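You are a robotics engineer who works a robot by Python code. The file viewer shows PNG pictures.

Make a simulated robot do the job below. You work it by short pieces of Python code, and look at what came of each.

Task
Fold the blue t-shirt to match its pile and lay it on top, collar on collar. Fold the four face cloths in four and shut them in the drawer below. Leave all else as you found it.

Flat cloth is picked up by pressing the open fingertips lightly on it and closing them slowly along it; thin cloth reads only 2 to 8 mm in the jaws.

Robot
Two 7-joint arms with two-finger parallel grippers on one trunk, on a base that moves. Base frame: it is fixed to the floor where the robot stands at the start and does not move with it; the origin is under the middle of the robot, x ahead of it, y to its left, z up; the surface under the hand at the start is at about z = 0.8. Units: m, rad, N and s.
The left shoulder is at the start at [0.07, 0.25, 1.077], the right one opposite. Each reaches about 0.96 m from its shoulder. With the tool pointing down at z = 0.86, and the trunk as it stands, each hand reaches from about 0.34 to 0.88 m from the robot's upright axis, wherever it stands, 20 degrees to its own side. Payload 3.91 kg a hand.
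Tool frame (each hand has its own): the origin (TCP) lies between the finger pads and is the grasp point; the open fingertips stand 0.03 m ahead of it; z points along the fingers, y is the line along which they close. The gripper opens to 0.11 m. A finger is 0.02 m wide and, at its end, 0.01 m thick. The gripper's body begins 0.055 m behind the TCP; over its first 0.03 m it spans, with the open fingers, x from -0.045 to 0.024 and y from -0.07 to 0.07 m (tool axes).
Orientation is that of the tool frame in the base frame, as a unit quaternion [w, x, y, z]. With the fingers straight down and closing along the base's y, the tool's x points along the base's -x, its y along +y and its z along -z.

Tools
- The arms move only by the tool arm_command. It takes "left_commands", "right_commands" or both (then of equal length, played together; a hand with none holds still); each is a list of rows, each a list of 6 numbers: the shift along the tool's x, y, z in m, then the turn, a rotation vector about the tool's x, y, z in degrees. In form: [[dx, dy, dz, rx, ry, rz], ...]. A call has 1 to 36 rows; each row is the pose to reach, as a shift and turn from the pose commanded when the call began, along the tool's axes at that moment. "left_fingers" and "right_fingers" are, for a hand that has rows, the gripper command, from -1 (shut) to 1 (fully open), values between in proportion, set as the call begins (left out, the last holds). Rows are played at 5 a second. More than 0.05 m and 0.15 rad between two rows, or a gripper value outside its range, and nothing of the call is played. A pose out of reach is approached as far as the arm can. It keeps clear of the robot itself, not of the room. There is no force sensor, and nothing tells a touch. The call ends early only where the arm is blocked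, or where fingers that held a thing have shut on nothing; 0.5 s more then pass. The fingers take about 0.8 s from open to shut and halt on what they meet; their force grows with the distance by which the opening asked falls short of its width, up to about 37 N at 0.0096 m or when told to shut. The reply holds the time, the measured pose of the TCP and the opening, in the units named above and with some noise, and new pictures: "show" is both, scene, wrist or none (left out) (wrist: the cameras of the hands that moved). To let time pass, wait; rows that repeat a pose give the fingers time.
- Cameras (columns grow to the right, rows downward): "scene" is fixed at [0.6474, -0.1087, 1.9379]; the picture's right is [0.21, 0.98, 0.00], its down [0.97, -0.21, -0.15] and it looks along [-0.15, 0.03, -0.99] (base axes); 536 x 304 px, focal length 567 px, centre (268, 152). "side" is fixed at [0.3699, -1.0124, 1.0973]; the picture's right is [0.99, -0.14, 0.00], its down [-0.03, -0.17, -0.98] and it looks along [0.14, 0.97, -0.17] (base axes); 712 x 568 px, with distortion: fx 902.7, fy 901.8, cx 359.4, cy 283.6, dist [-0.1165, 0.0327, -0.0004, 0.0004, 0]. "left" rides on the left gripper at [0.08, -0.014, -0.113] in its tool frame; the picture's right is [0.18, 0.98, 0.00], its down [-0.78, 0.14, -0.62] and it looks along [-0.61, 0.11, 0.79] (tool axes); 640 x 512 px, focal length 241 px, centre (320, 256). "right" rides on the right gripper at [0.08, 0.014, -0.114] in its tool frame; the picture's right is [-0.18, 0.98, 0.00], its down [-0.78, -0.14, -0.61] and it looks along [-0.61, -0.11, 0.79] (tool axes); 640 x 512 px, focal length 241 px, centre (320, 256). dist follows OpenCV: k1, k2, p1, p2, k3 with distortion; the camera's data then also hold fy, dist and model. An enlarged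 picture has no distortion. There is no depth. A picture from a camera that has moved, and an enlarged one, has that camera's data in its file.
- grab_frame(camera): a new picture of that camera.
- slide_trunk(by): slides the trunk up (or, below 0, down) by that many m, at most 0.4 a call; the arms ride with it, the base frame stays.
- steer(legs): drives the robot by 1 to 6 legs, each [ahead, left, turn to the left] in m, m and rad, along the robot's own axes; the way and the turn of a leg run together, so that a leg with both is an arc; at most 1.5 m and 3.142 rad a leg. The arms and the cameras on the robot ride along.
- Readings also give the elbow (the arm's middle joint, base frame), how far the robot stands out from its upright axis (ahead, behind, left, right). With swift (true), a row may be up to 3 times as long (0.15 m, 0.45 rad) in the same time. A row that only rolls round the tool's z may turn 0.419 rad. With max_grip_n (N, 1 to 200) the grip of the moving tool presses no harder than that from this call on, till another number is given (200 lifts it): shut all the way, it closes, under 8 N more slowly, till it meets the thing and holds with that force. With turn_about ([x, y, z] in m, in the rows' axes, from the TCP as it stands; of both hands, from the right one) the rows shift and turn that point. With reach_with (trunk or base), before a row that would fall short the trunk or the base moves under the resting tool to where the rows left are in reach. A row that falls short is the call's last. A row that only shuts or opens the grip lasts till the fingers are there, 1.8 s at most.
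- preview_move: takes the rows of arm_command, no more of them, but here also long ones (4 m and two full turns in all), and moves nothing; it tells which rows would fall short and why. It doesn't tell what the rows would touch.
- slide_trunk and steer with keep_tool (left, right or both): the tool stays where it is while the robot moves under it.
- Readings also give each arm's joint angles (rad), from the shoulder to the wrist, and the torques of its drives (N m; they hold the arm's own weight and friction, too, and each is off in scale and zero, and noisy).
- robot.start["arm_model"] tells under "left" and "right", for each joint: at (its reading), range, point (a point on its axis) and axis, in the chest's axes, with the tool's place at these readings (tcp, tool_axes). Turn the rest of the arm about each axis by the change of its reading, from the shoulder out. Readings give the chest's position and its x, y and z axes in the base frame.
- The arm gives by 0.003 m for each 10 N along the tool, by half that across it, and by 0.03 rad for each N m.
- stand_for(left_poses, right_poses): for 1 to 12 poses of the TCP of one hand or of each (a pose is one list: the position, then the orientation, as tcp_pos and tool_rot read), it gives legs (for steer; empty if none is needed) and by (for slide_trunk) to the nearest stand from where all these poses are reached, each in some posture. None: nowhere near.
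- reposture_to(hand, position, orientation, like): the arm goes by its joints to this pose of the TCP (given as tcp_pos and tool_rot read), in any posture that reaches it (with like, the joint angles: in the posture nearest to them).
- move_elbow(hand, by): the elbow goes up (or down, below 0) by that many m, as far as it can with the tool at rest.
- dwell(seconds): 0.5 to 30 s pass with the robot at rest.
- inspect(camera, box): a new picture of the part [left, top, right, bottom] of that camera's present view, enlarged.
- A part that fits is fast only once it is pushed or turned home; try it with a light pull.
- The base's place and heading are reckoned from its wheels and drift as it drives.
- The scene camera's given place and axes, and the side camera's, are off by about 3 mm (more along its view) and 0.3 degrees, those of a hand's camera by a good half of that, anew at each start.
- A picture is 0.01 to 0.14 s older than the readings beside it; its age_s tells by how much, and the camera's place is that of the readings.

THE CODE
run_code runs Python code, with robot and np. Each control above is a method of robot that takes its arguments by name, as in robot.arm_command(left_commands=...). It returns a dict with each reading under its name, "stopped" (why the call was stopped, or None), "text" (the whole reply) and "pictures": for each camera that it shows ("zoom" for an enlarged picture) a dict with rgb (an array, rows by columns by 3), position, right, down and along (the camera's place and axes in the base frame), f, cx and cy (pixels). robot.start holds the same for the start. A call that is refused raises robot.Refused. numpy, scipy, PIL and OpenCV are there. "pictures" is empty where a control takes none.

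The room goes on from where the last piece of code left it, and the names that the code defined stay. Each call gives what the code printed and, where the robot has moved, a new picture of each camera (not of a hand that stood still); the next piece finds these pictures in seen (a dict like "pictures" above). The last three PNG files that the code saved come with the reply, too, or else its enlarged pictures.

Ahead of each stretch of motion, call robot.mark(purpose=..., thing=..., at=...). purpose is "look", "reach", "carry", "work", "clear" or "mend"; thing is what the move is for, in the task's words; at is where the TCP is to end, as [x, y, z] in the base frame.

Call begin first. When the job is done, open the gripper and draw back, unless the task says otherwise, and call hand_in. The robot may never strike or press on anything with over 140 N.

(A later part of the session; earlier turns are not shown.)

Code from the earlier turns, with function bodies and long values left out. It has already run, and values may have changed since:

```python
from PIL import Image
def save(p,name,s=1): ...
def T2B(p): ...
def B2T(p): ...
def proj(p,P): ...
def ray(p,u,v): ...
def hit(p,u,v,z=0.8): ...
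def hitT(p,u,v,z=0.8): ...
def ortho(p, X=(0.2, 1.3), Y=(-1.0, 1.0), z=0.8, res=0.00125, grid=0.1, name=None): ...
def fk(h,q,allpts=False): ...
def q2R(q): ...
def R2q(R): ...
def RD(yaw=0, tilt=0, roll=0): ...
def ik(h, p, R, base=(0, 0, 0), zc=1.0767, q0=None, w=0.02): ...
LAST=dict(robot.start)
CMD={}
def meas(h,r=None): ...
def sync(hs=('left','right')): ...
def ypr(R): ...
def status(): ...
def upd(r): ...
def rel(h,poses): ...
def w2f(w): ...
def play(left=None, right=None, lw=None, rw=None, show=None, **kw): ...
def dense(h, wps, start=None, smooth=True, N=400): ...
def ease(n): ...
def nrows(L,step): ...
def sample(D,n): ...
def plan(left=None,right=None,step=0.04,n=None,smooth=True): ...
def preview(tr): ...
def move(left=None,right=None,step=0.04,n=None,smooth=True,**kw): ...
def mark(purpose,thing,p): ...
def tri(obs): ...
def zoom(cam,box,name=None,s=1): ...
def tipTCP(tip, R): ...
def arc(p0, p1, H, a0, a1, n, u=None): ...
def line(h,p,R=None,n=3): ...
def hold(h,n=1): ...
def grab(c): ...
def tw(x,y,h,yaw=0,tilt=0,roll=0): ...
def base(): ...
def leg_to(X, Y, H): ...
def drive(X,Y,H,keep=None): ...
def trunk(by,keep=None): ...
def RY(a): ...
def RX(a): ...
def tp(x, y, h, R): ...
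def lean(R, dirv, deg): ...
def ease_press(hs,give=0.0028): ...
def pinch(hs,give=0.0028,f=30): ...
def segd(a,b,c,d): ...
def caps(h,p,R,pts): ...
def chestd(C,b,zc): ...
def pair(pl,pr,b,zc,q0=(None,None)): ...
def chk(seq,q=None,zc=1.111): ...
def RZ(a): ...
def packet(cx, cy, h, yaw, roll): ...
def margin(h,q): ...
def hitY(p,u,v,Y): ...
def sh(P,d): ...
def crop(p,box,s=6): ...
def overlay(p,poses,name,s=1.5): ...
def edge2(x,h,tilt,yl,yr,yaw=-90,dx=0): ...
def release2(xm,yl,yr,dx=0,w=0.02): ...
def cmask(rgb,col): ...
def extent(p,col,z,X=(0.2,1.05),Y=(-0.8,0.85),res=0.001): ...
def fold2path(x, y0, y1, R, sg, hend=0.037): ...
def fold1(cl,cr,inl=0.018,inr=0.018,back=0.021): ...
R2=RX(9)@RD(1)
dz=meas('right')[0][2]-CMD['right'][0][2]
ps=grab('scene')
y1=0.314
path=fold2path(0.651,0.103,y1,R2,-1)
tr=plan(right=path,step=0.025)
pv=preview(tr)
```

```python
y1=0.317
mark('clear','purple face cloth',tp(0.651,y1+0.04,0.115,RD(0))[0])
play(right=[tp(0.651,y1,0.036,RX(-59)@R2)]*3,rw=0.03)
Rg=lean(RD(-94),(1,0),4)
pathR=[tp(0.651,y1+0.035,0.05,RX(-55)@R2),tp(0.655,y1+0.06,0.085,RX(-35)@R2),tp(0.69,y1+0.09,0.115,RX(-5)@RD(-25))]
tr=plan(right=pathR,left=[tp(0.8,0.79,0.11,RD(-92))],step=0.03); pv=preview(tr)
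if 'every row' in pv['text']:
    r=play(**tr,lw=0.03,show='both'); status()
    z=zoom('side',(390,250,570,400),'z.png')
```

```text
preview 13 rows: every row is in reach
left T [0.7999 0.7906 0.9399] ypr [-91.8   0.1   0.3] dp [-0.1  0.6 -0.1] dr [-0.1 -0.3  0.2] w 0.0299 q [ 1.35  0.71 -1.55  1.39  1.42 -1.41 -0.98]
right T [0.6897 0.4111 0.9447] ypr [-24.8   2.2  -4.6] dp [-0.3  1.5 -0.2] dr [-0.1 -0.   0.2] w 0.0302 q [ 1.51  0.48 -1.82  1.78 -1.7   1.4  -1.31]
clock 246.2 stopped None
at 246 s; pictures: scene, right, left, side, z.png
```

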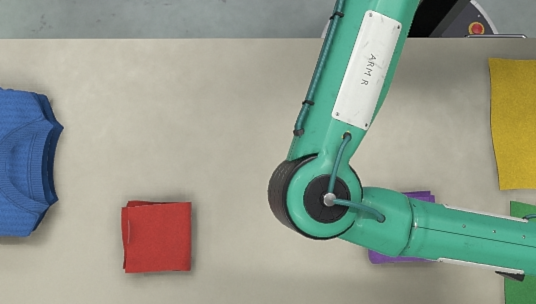

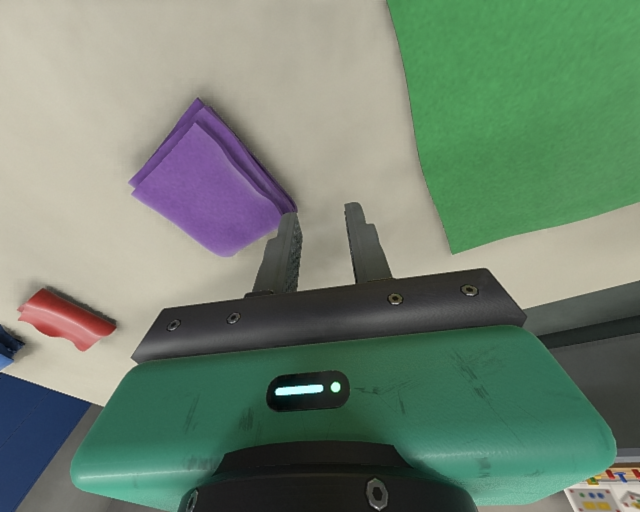

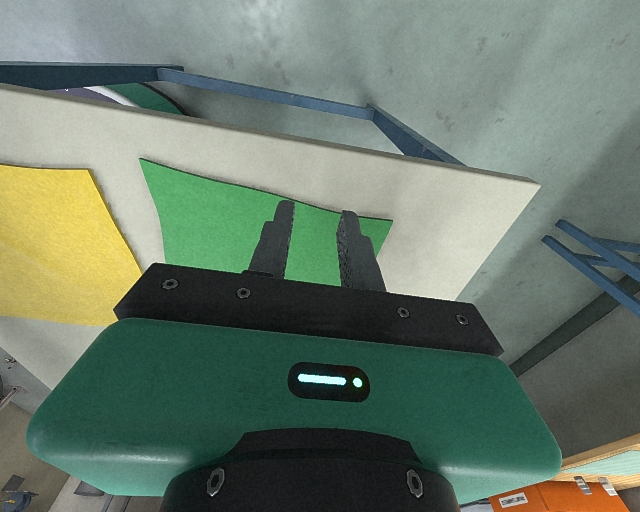

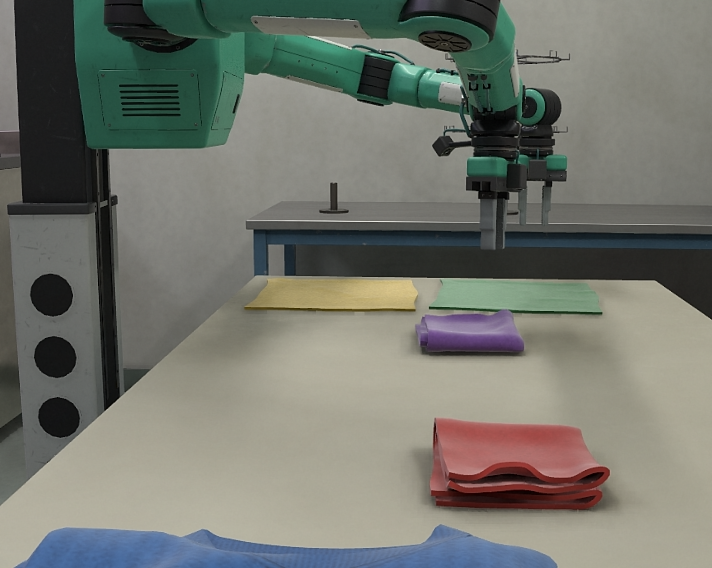

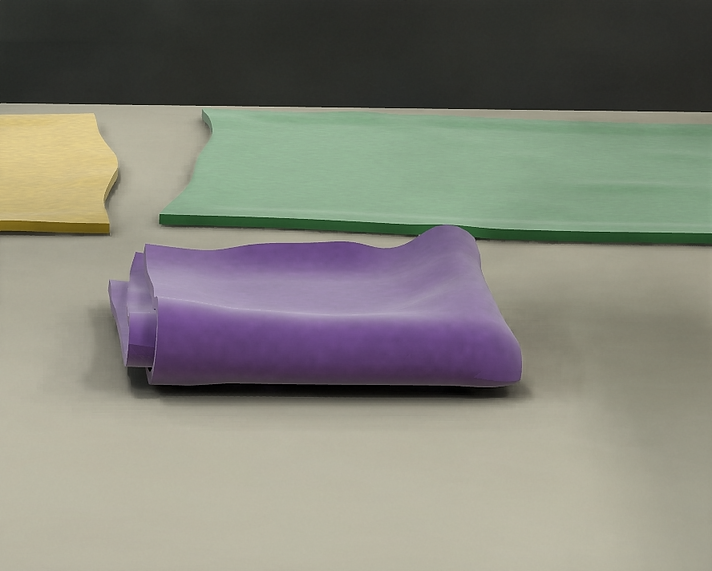

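```python
pr=r['pictures']['right']; pl=r['pictures']['left']
zz=zoom('right',(110,80,330,270),'z.png')
ortho(pr,X=(0.5,0.95),Y=(0.15,0.7),z=0.82,res=0.0006,grid=0.05,name='or.png')
ortho(pl,X=(0.45,0.98),Y=(0.55,0.88),z=0.8045,res=0.0006,grid=0.05,name='ol.png')
print('R far-right',hitT(pr,453,253,0.8045).round(4))
print('L far-left',hitT(pl,392,221,0.8045).round(4),'near-left',hitT(pl,139,158,0.8045).round(4))
```

```text
R far-right [0.8758 0.4786 0.8045]
L far-left [0.893  0.7422 0.8045] near-left [0.6204 0.7743 0.8045]
at 246 s; pictures: z.png, or.png, ol.png
```

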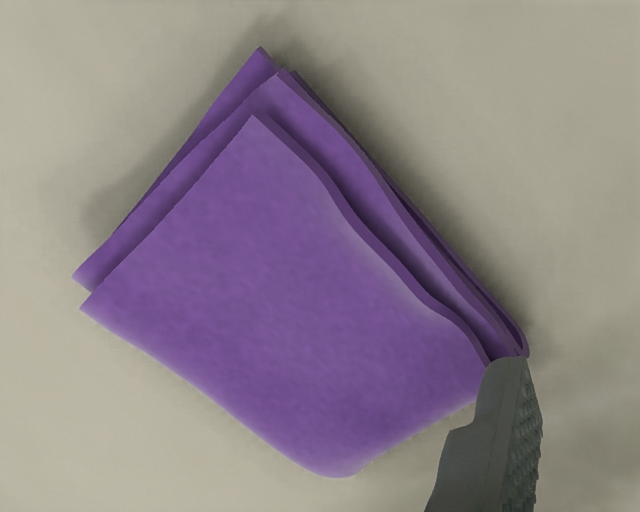

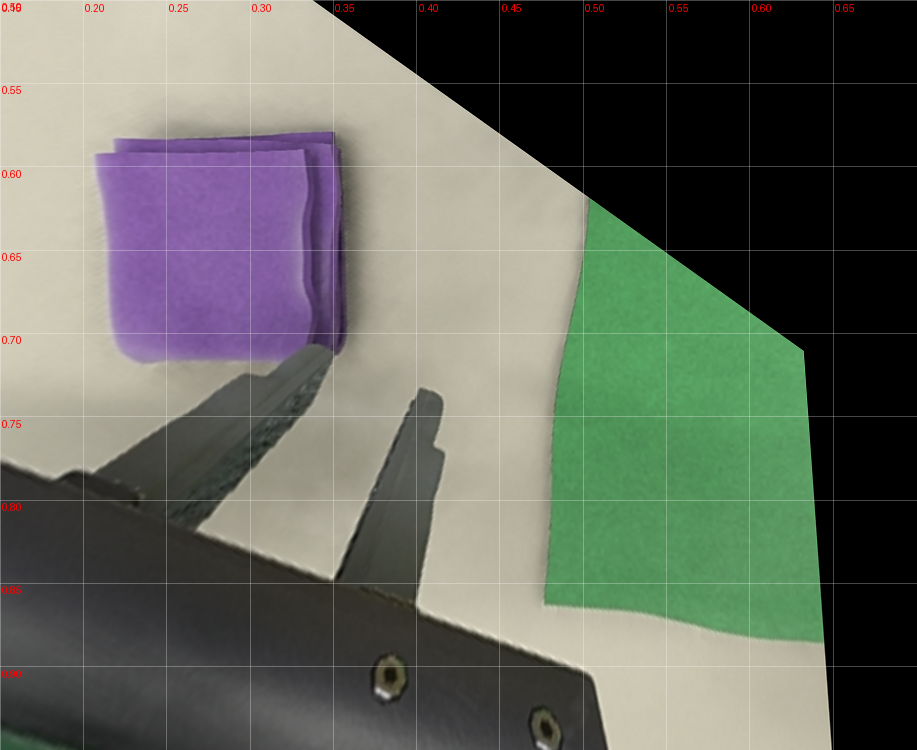

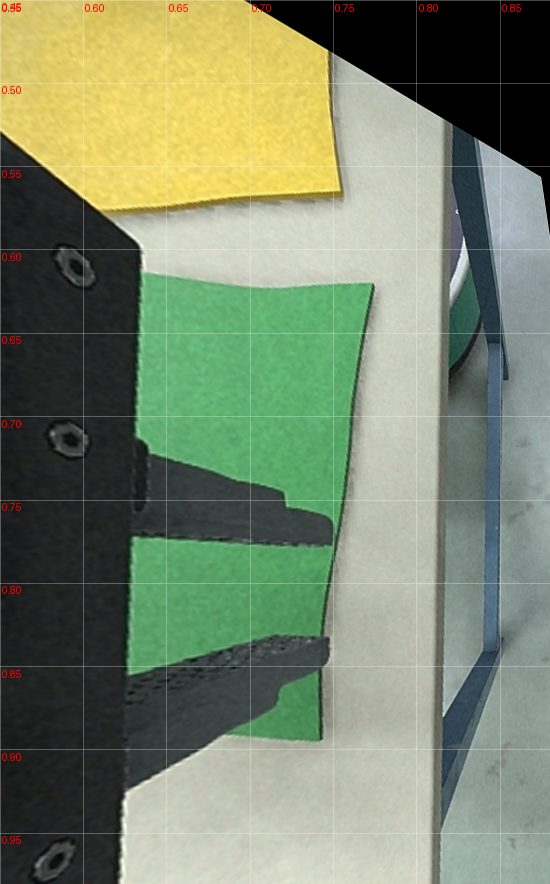

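```python
Rg=lean(RD(-94.5),(1,-0.08),5)
gl=tp(0.880,0.726,0.004,Rg); gr=tp(0.8645,0.496,0.004,Rg)
mark('reach','green face cloth',gl[0])
hl=tp(0.880,0.726,0.035,Rg); hr=tp(0.8645,0.496,0.035,Rg)
tr=plan(left=[hl],right=[tp(0.8,0.47,0.09,RD(-68)),hr],n=12); pv=preview(tr)
pv2=preview(plan(left=[hl,tp(0.880,0.726,0.0,Rg)],right=[tp(0.8,0.47,0.09,RD(-68)),hr,tp(0.8645,0.496,0.0,Rg)],n=14))
chk([(gl,gr,tuple(base()),LAST['chest position'][2])],(np.array(LAST['left_joint angles']),np.array(LAST['right_joint angles'])))
```

```text
preview 12 rows: every row is in reach
preview 14 rows: every row is in reach
(np.float64(0.14408011455850725), np.float64(0.4658736101012885), np.float64(3.9123107449486216)) L [ 1.24  0.24 -1.55  0.62  1.45 -1.36 -1.32] 0.0 R [ 1.27 -0.04 -1.71  0.57 -1.57  1.31 -0.8 ] 0.0 d0.077 c0.21
at 246 s; pictures: scene, side
```

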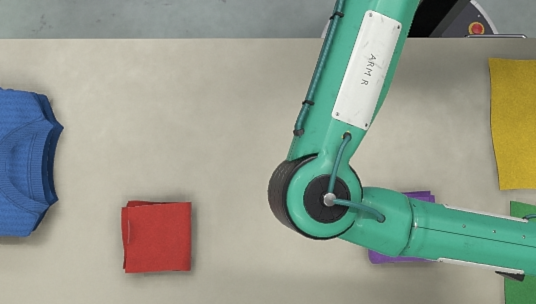

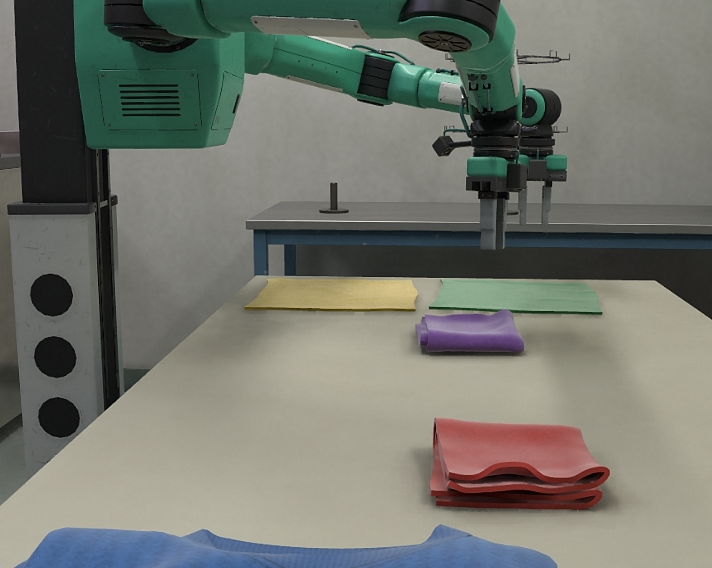

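```python
r=play(**tr,lw=0.03,rw=0.03,show='both'); status()
pr=r['pictures']['right']; pl=r['pictures']['left']
ortho(pr,X=(0.55,0.95),Y=(0.42,0.62),z=0.8045,res=0.0004,grid=0.02,name='or.png')
ortho(pl,X=(0.55,0.95),Y=(0.64,0.84),z=0.8045,res=0.0004,grid=0.02,name='ol.png')
```

```text
left T [0.8825 0.7269 0.8649] ypr [-94.4   0.2  -4.7] dp [-0.1  1.1  0. ] dr [-0.2 -0.3  0.1] w 0.0299 q [ 1.29  0.32 -1.57  0.78  1.46 -1.4  -1.24]
right T [0.8674 0.4976 0.8652] ypr [-94.5   0.2  -5.1] dp [0.3 1.9 0.3] dr [-0.2  0.1 -0. ] w 0.0302 q [ 1.33  0.02 -1.71  0.72 -1.56  1.35 -0.72]
clock 249.8 stopped None
at 250 s; pictures: scene, right, left, side, or.png, ol.png
```

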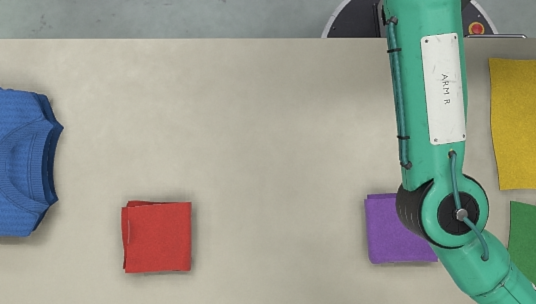

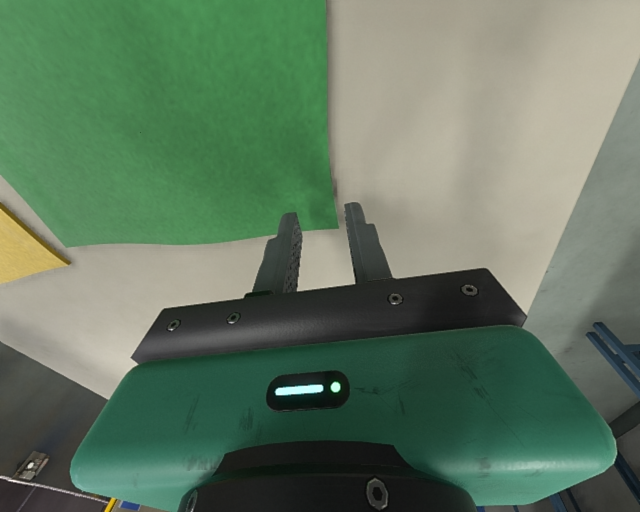

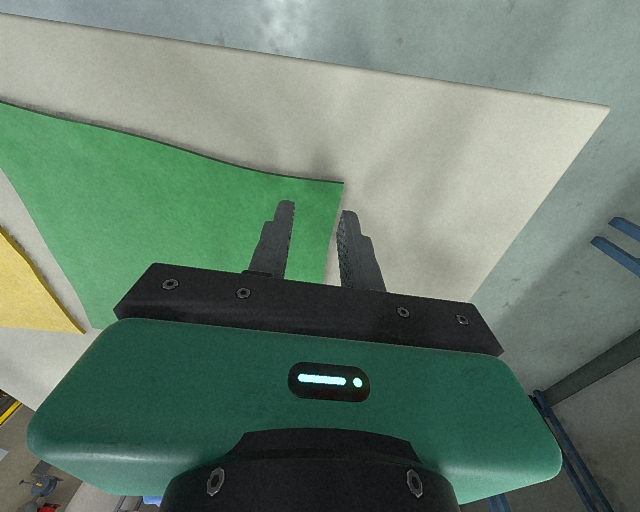

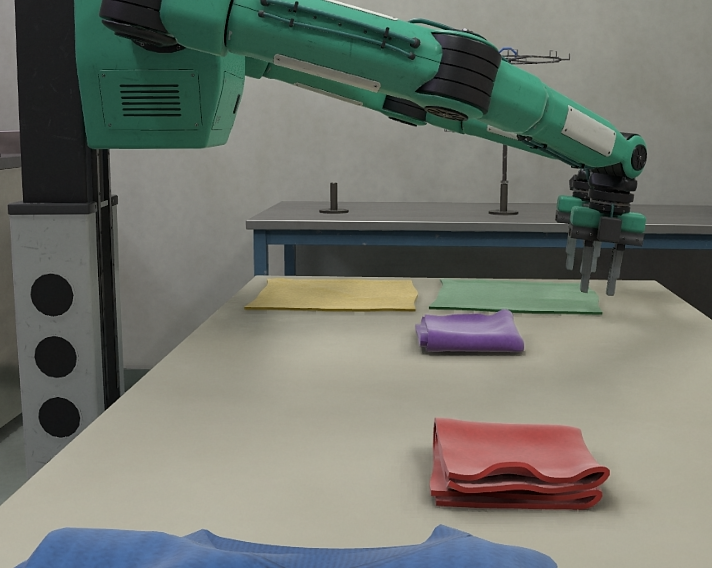

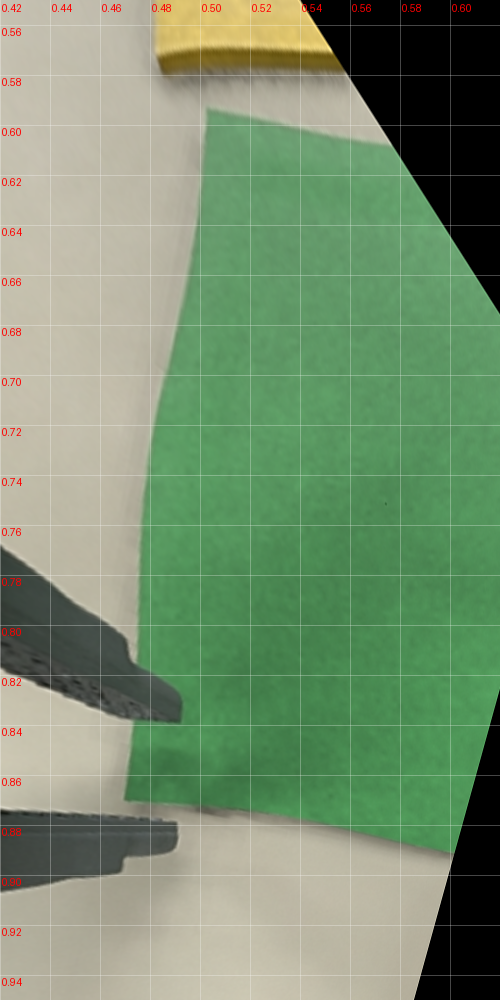

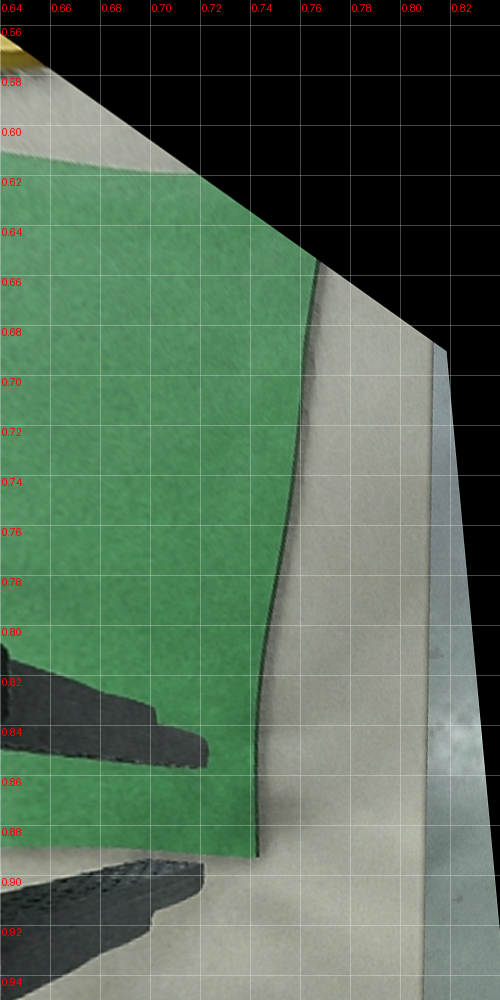

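```python
r=play(left=line('left',*tp(0.879,0.725,0.004,Rg),n=4),right=line('right',*tp(0.859,0.4875,0.004,Rg),n=4)); status()
```

```text
left T [0.8822 0.7261 0.8378] ypr [-94.2   0.1  -4.5] dp [0.6 1.4 3.9] dr [-0.1 -0.5  0.3] w 0.0299 q [ 1.25  0.28 -1.56  0.71  1.45 -1.36 -1.27]
right T [0.8618 0.49   0.8368] ypr [-94.4  -0.   -5. ] dp [0.2 2.7 2.9] dr [-0.  -0.   0.1] w 0.0302 q [ 1.29  0.03 -1.72  0.71 -1.58  1.31 -0.74]
clock 251.1 stopped None
at 251 s; pictures: scene, right, left, side
```

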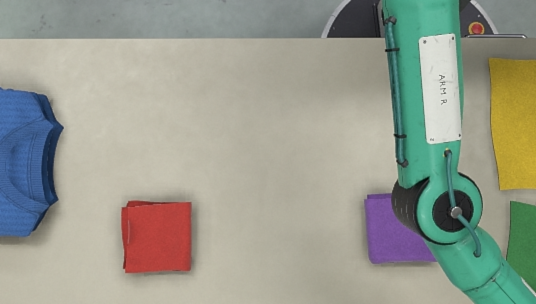

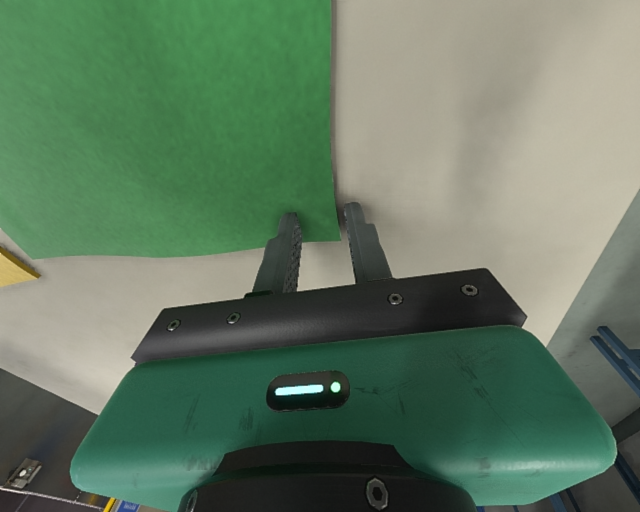

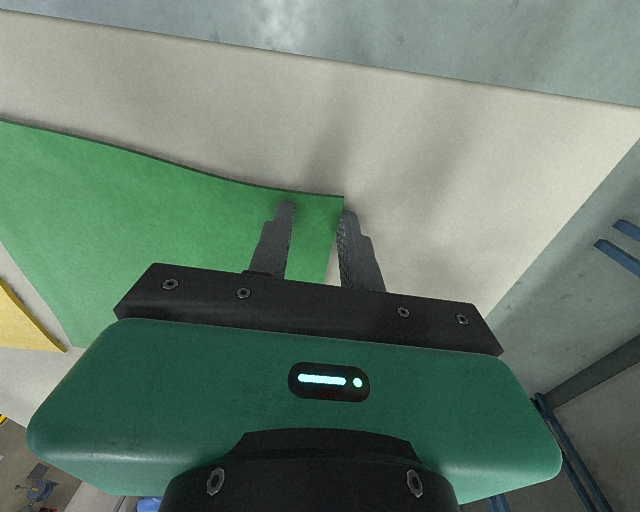

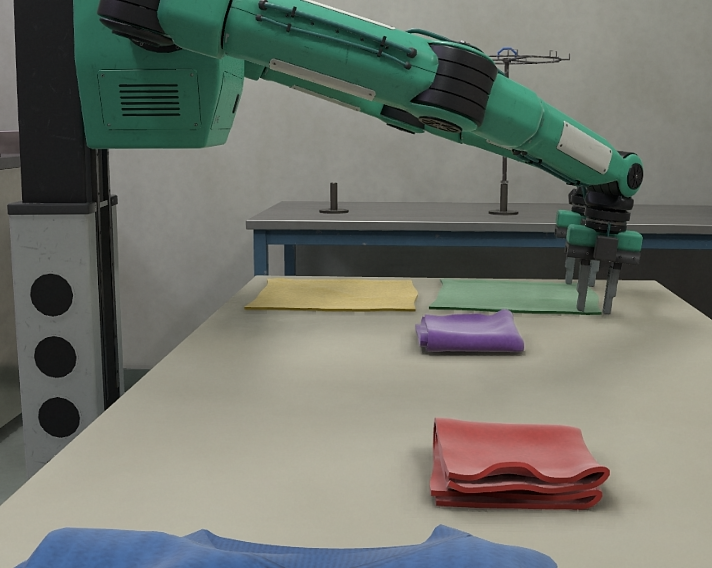

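```python
ps0=grab('scene'); sd0=zoom('side',(400,250,640,330))
r=pinch(['left','right'],give=0.003,f=25); status()
pr=grab('right'); pl=grab('left'); ps=grab('scene'); sd1=zoom('side',(400,250,640,330))
Image.fromarray(np.vstack([sd0['rgb'],sd1['rgb']])).save('z.png')
ortho(pr,X=(0.55,0.95),Y=(0.42,0.62),z=0.8075,res=0.0004,grid=0.02,name='or.png')
ortho(ps,X=(0.5,0.8),Y=(0.4,0.6),z=0.8045,res=0.0004,grid=0.02,name='o.png')
```

```text
left T [0.8819 0.725  0.838 ] ypr [-94.6   0.2  -4.7] dp [0.2 0.2 3.2] dr [-0.2 -0.3 -0.1] w 0.0041 q [ 1.25  0.28 -1.56  0.71  1.45 -1.36 -1.28]
right T [0.8612 0.4896 0.8373] ypr [-94.6  -0.4  -5.2] dp [-0.4  2.3  3.5] dr [ 0.5  0.2 -0.1] w 0.0038 q [ 1.29  0.03 -1.72  0.71 -1.57  1.31 -0.73]
clock 254.4 stopped None
at 254 s; pictures: scene, right, left, side, z.png, or.png, o.png
```

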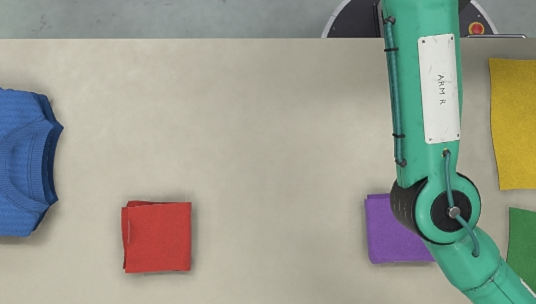

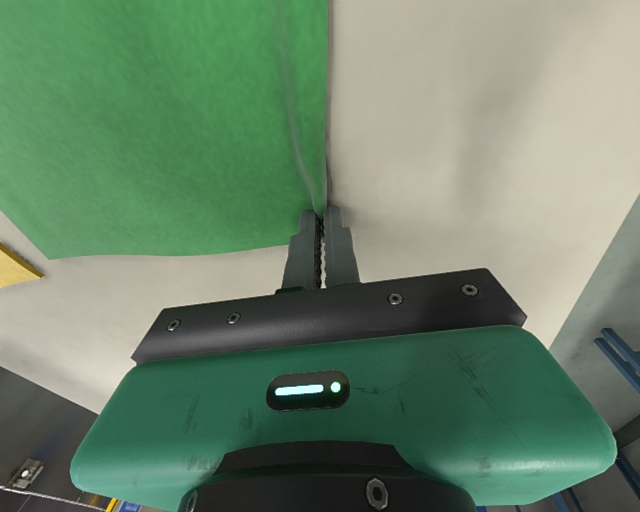

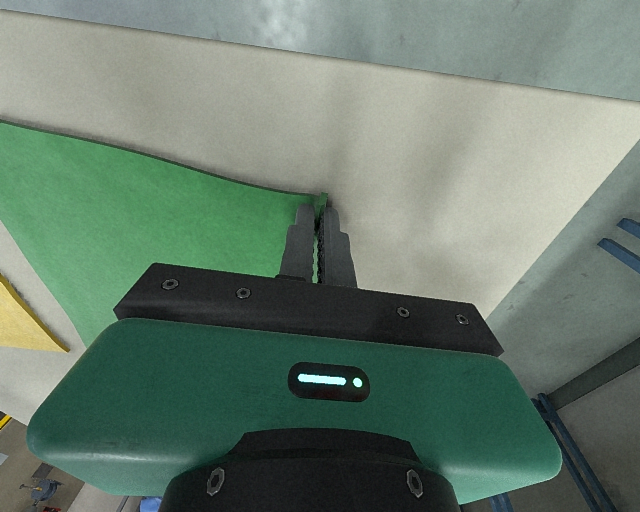

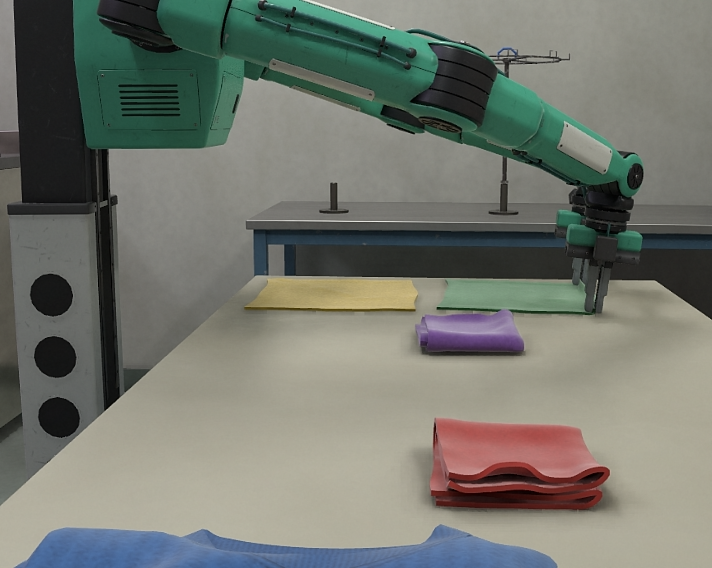

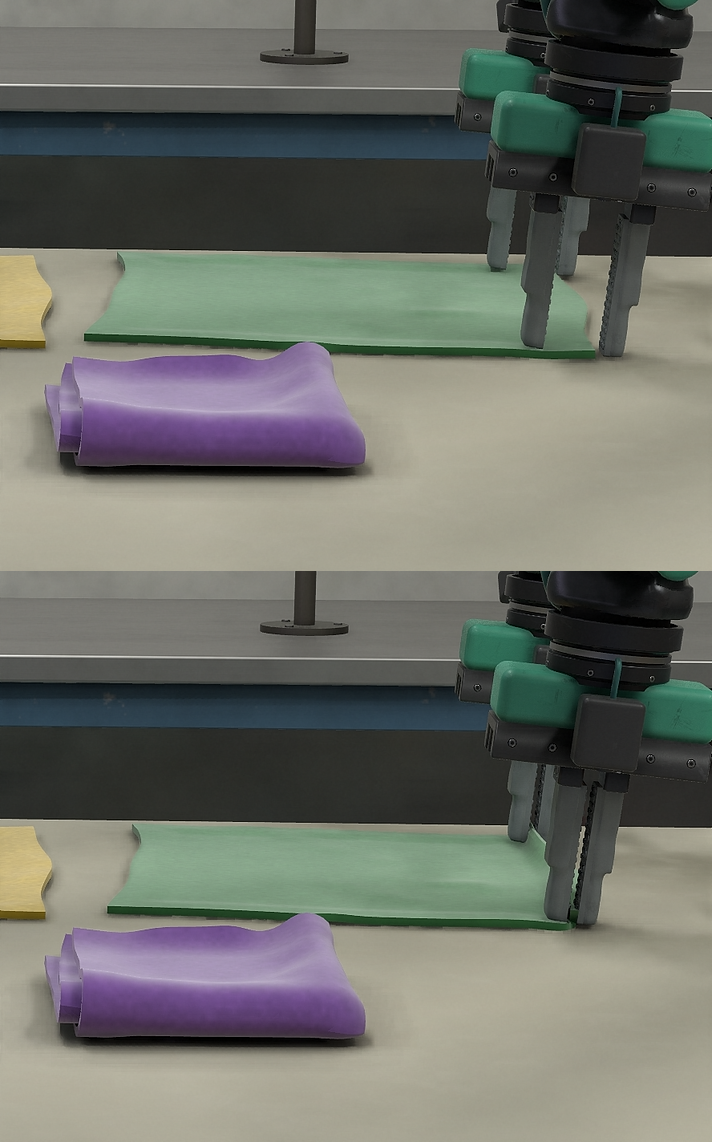

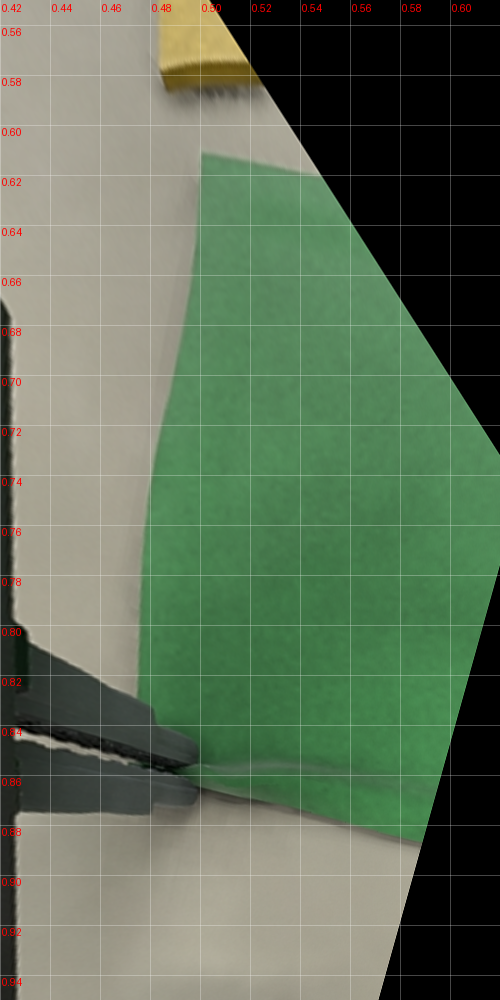

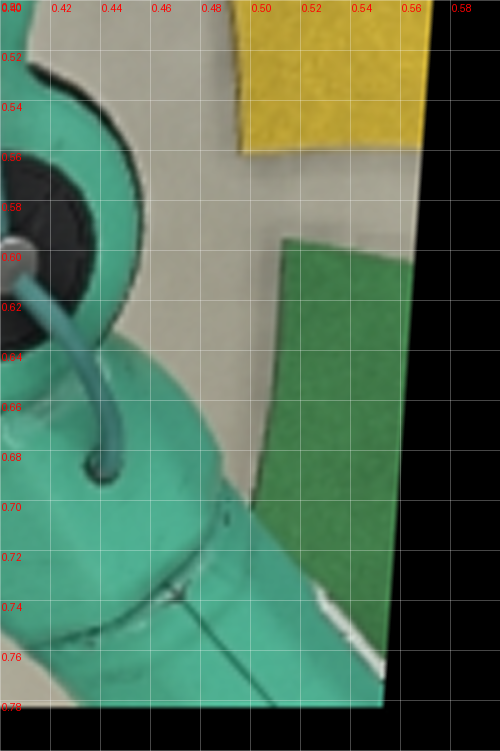

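```python
st=fold1(np.array([0.629,0.773]),np.array([0.608,0.500]),inl=0.019,inr=0.019,back=0.026)
Rg2=lean(RD(-94.5),(-1,0.08),3)
w0=(tp(0.855,0.729,0.05,Rg2),tp(0.835,0.4935,0.05,Rg2))
W=[w0,st(0.15,0.092,10),st(0.095,0.087,20),st(0.038,0.06,38),st(0,0.026,50)]
print([ (a[0].round(3),b[0].round(3)) for a,b in W])
mark('work','green face cloth',W[-1][0][0])
tr=plan(left=[w[0] for w in W],right=[w[1] for w in W],step=0.025); pv=preview(tr)
if 'every row' in pv['text']:
    r=play(**tr,show='both'); status()
    z=zoom('side',(400,230,580,350),'z.png')
```

```text
span 0.2358065010185113 yaw -94.39870535499554
[(array([0.853, 0.729, 0.88 ]), array([0.833, 0.494, 0.88 ])), (array([0.798, 0.741, 0.922]), array([0.78 , 0.506, 0.922])), (array([0.738, 0.746, 0.915]), array([0.72 , 0.51 , 0.915])), (array([0.673, 0.751, 0.884]), array([0.655, 0.515, 0.884])), (array([0.631, 0.754, 0.845]), array([0.612, 0.519, 0.845]))]
preview 16 rows: every row is in reach
left T [0.6305 0.755  0.8444] ypr [-94.5  -0.   50. ] dp [-0.1  1.2 -0.9] dr [ 0.   0.  -0.1] w 0.0041 q [ 0.84  1.05 -1.64  2.12 -0.11 -0.96 -0.01]
right T [0.6129 0.5207 0.8446] ypr [-94.4  -0.1  50.1] dp [ 0.5  2.  -0.7] dr [ 0.1 -0.1  0. ] w 0.0035 q [ 1.32  0.06 -2.18  1.88 -2.75  1.66  0.75]
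clock 258.8 stopped None
at 259 s; pictures: scene, right, left, side, z.png
```

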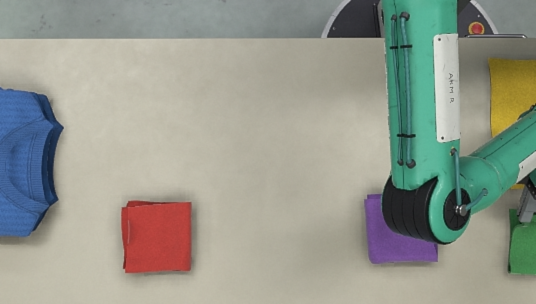

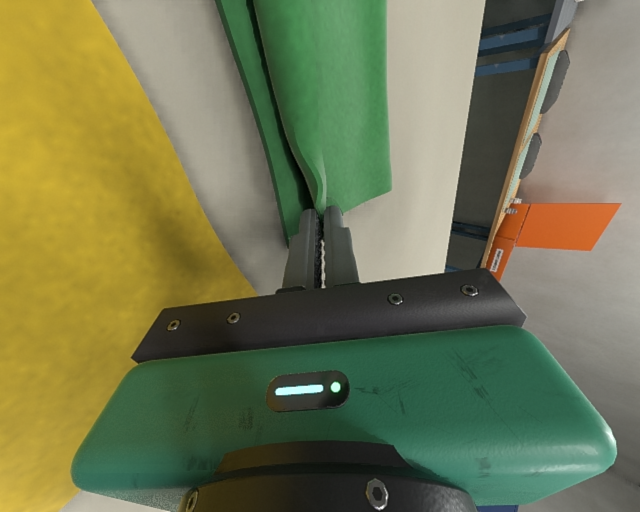

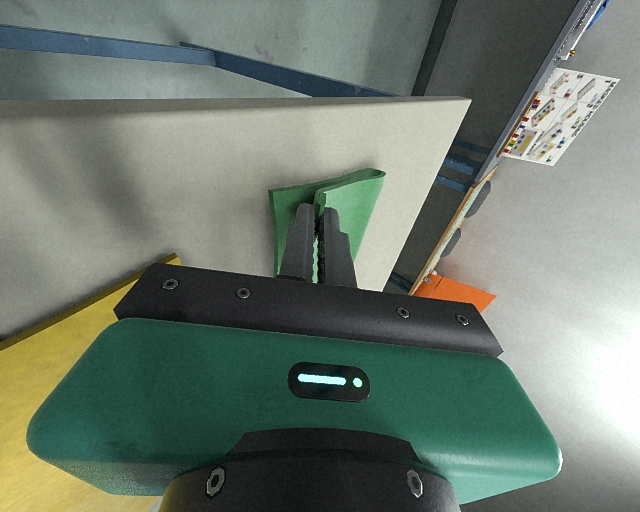

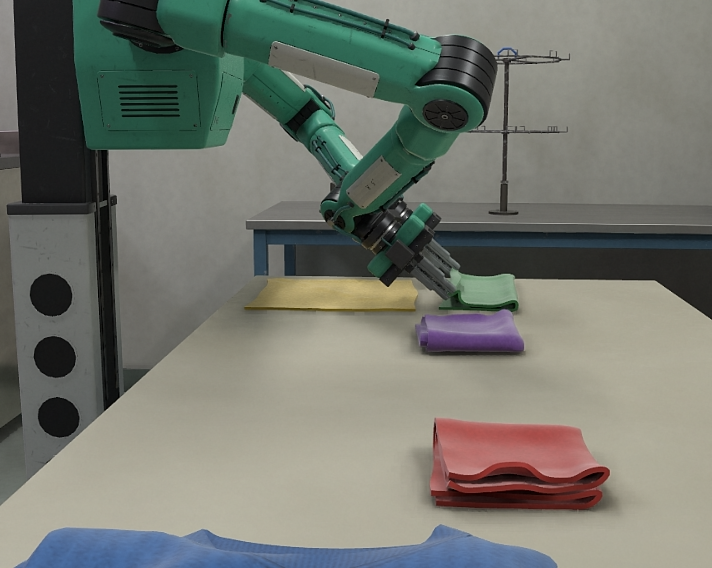

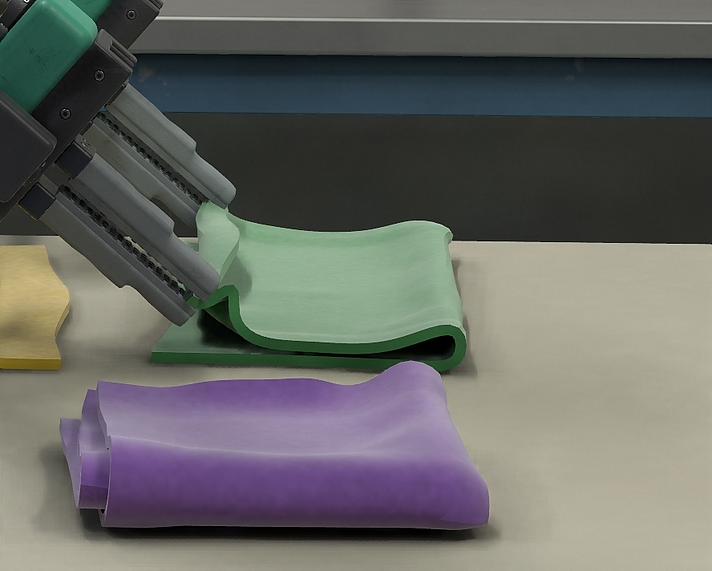

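```python
WW=[st(-0.03,0.045,46),st(-0.04,0.085,28)]
Lp=[w[0] for w in WW]+[tp(0.65,0.755,0.115,RX(-4)@RD(-55))]
Rp=[w[1] for w in WW]+[tp(0.6,0.42,0.13,RD(-92))]
mark('clear','green face cloth',Lp[-1][0])
play(left=hold('left',3),right=hold('right',3),lw=0.024,rw=0.024)
tr=plan(left=Lp,right=Rp,step=0.03); pv=preview(tr)
if 'every row' in pv['text']:
    r=play(**tr,show='both'); status()
    z=zoom('side',(400,230,580,350),'z.png')
    pr=r['pictures']['right']; pl=r['pictures']['left']
    ortho(pl,X=(0.55,0.85),Y=(0.45,0.85),z=0.81,res=0.0005,grid=0.05,name='ol.png')
    ortho(pr,X=(0.45,0.85),Y=(0.42,0.82),z=0.81,res=0.0005,grid=0.05,name='or.png')
```

```text
preview 15 rows: every row is in reach
left T [0.6497 0.7575 0.945 ] ypr [-55.    3.2  -2.1] dp [-0.3  0.4  0.1] dr [ 0.1 -0.1 -0.1] w 0.0241 q [ 1.24  0.95 -1.48  1.94  1.36 -1.41 -0.04]
right T [0.5997 0.4215 0.9602] ypr [-92.1   0.1   0.2] dp [-0.3  1.5  0.2] dr [-0.1 -0.2 -0.1] w 0.0244 q [ 1.48  0.54 -1.77  2.06 -1.77  1.4   0.08]
clock 263.5 stopped None
at 263 s; pictures: scene, right, left, side, z.png, ol.png, or.png
```

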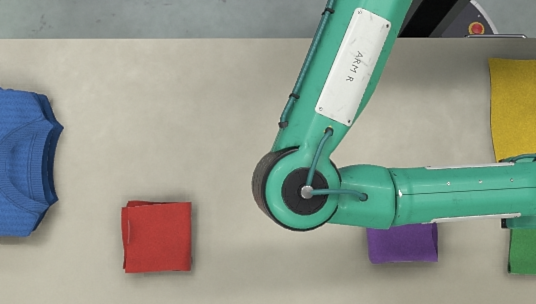

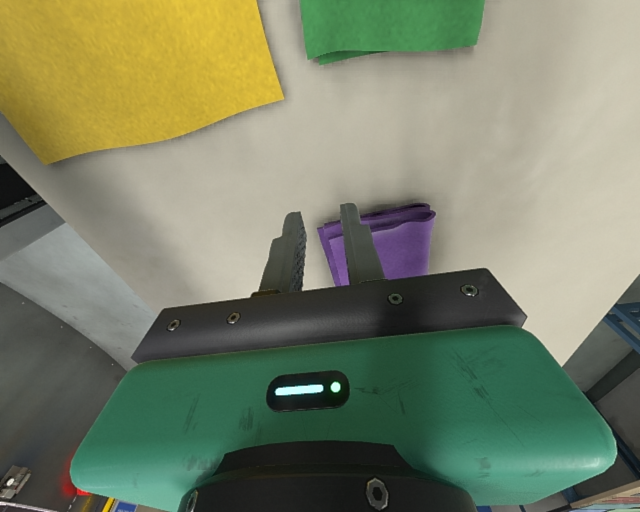

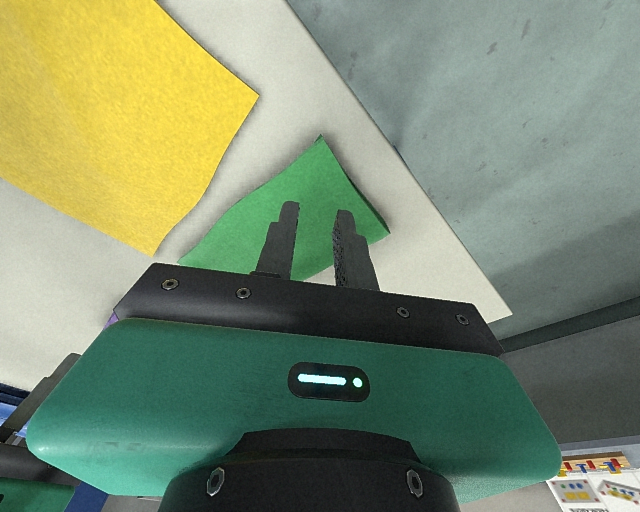

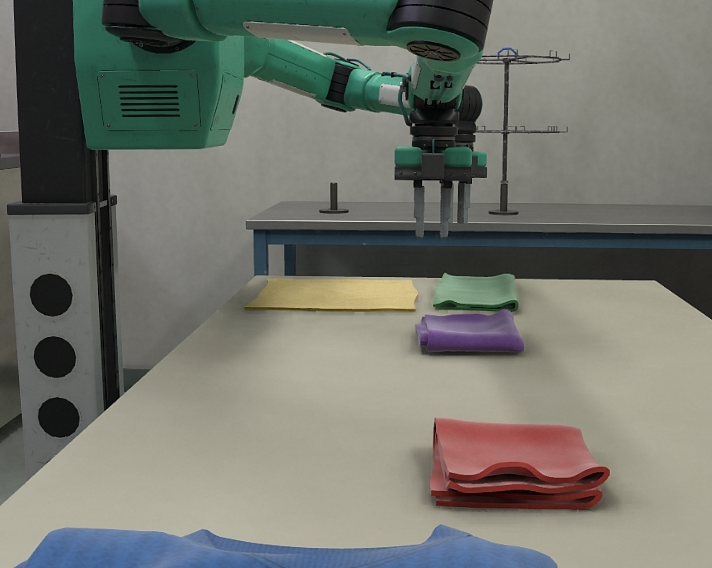

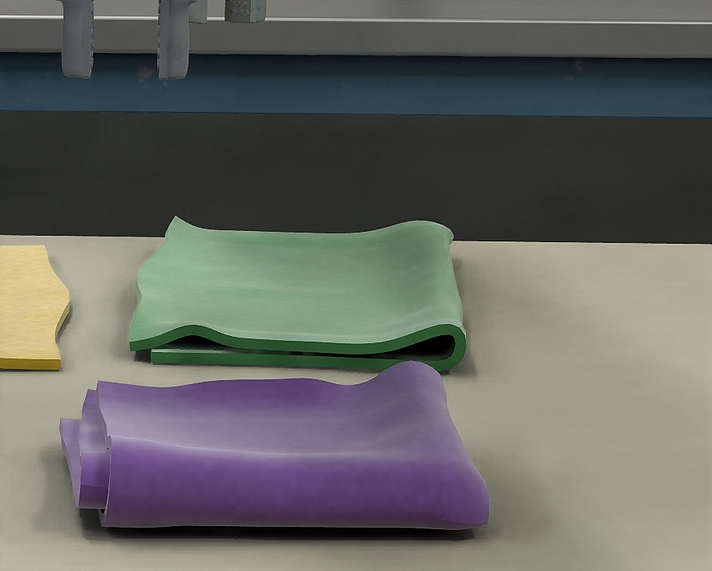

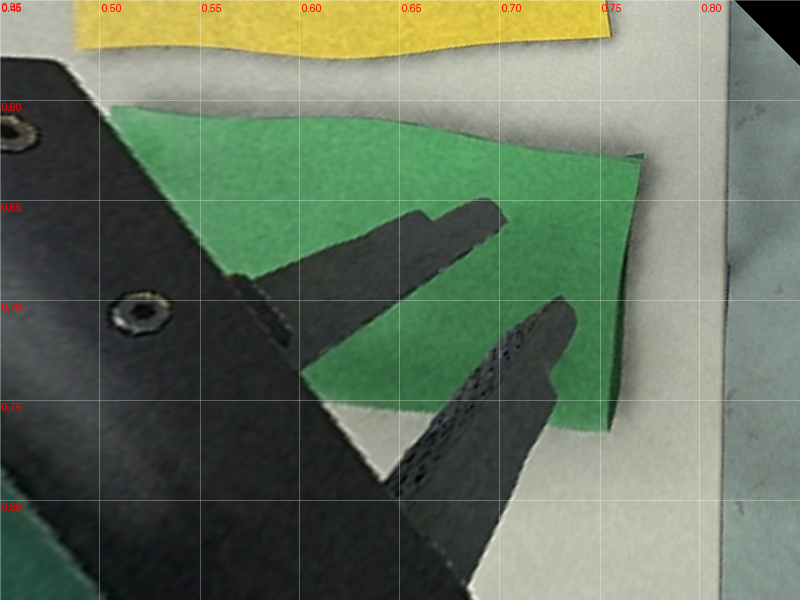

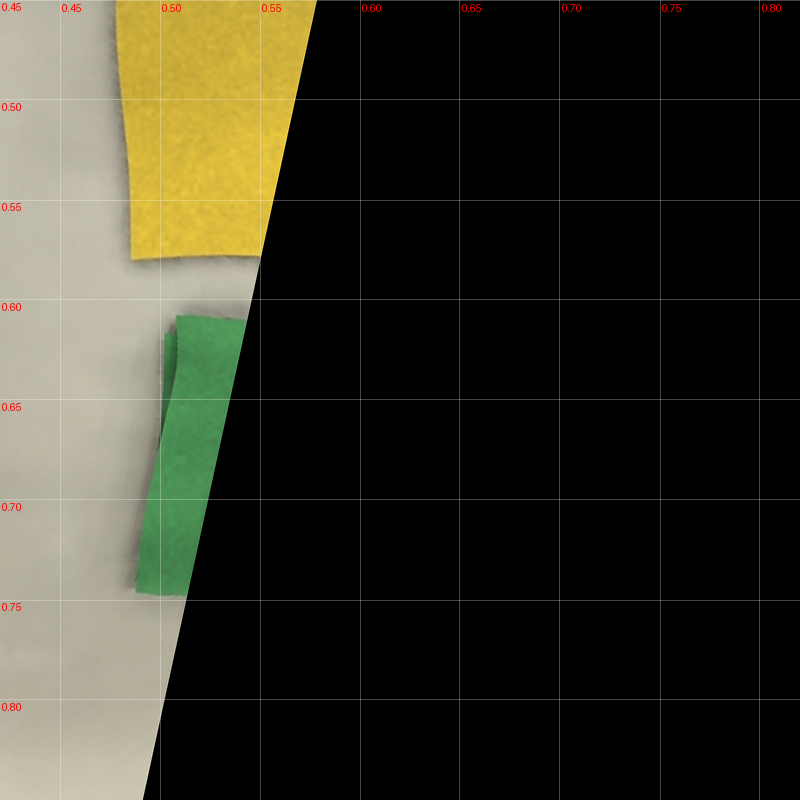

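```python
def fold2(a,b,yaw,hend=0.037):
    # a: fingertips at the grasp, b: at the end; returns pose(s,h,lean toward b)
    a=np.array(a); b=np.array(b); L=np.linalg.norm(b-a); u=(b-a)/L
    n=RZ(yaw)@np.array([0,1.,0]); n=n[:2]*np.sign(n[:2]@u)
    def P(d,h,ang): return tp(*(a+u*d),h,lean(RD(yaw),n,ang))
    return P,L
P2,L2=fold2((0.6955,0.747),(0.679,0.497+0.025),-6)
mark('reach','green face cloth',P2(0,0.004,-9)[0])
Rw=tp(0.6,0.13,0.14,RD(-92))
b=tuple(base()); zc=LAST['chest position'][2]
chk([(P2(0,0.004,-9),Rw,b,zc),(P2(0.75*L2,0.078,35),Rw,b,zc),(P2(L2,0.037,50),Rw,b,zc),(P2(L2+0.035,0.05,46),Rw,b,zc),(P2(L2+0.05,0.085,26),Rw,b,zc)],(np.array(LAST['left_joint angles']),np.array(LAST['right_joint angles'])))
tr=plan(left=[P2(0,0.04,-9)],right=[Rw],n=11); pv=preview(tr)
```

```text
(np.float64(0.14408011455850725), np.float64(0.4658736101012885), np.float64(3.9123107449486216)) L [ 1.05  0.81 -1.46  1.61  1.33 -1.23  0.61] 0.0 R [ 1.51  1.31 -1.8   2.17 -1.75  1.34 -0.59] 0.0 d0.380 c0.26
(np.float64(0.14408011455850725), np.float64(0.4658736101012885), np.float64(3.9123107449486216)) L [ 1.27  0.18 -1.72  1.53  1.07 -1.94  1.21] 0.0 R [ 1.51  1.31 -1.8   2.17 -1.75  1.34 -0.59] 0.0 d0.173 c0.22
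(np.float64(0.14408011455850725), np.float64(0.4658736101012885), np.float64(3.9123107449486216)) L [ 1.26 -0.12 -1.96  1.2   1.13 -1.98  1.26] 0.0 R [ 1.51  1.31 -1.8   2.17 -1.75  1.34 -0.59] 0.0 d0.107 c0.19
(np.float64(0.14408011455850725), np.float64(0.4658736101012885), np.float64(3.9123107449486216)) L [ 1.27 -0.16 -1.91  1.19  1.16 -1.97  1.26] 0.0 R [ 1.51  1.31 -1.8   2.17 -1.75  1.34 -0.59] 0.0 d0.074 c0.19
(np.float64(0.14408011455850725), np.float64(0.4658736101012885), np.float64(3.9123107449486216)) L [ 1.31  0.01 -1.73  1.42  1.21 -1.82  1.28] 0.0 R [ 1.51  1.31 -1.8   2.17 -1.75  1.34 -0.59] 0.0 d0.097 c0.21
preview 11 rows: every row is in reach
at 263 s; pictures: scene, side
```

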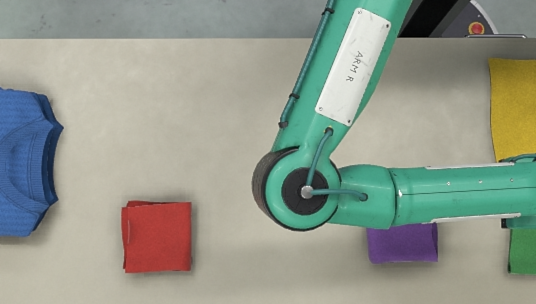

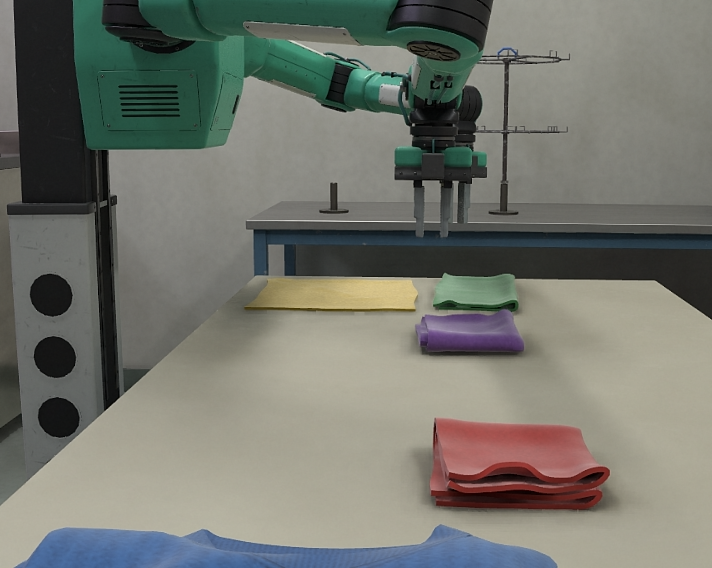

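```python
P2,L2=fold2((0.678,0.513),(0.695,0.763-0.025),-6)
Rw=tp(0.6,0.23,0.14,RD(-92))
b=tuple(np.round(base(),3).tolist())
q=chk([(P2(0,0.04,-9),Rw,b,zc),(P2(0,0.004,-9),Rw,b,zc),(P2(0.75*L2,0.078,35),Rw,b,zc),(P2(L2,0.037,50),Rw,b,zc),(P2(L2+0.035,0.05,46),Rw,b,zc),(P2(L2+0.05,0.085,26),Rw,b,zc)],(np.array(LAST['left_joint angles']),np.array(LAST['right_joint angles'])))
tr=plan(left=[P2(0,0.04,-9),P2(0,0.004,-9),P2(0.42*L2,0.088,18),P2(0.75*L2,0.078,35),P2(L2,0.037,50),P2(L2+0.035,0.05,46)],right=[Rw],n=36); pv=preview(tr)
```

```text
(0.144, 0.466, 3.912) L [ 1.12  0.25 -1.53  1.56  1.07 -1.64  1.15] 0.0 R [ 1.51  1.06 -1.81  2.2  -1.77  1.35 -0.31] 0.0 d0.104 c0.19
(0.144, 0.466, 3.912) L [ 1.08  0.24 -1.56  1.51  1.04 -1.59  1.13] 0.0 R [ 1.51  1.06 -1.81  2.2  -1.77  1.35 -0.31] 0.0 d0.112 c0.19
(0.144, 0.466, 3.912) L [ 0.84  0.81 -1.06  1.63  1.64 -1.26  0.44] 0.0 R [ 1.51  1.06 -1.81  2.2  -1.77  1.35 -0.31] 0.0 d0.353 c0.19
(0.144, 0.466, 3.912) L [ 0.68  0.81 -0.91  1.38  1.91 -1.29  0.03] 0.0 R [ 1.51  1.06 -1.81  2.2  -1.77  1.35 -0.31] 0.0 d0.380 c0.19
(0.144, 0.466, 3.912) L [ 0.72  0.86 -0.92  1.39  1.89 -1.33  0.04] 0.0 R [ 1.51  1.06 -1.81  2.2  -1.77  1.35 -0.31] 0.0 d0.380 c0.19
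(0.144, 0.466, 3.912) L [ 0.85  0.91 -0.99  1.58  1.58 -1.39  0.33] 0.0 R [ 1.51  1.06 -1.81  2.2  -1.77  1.35 -0.31] 0.0 d0.380 c0.19
preview 36 rows: every row is in reach
at 263 s; pictures: scene, side
```

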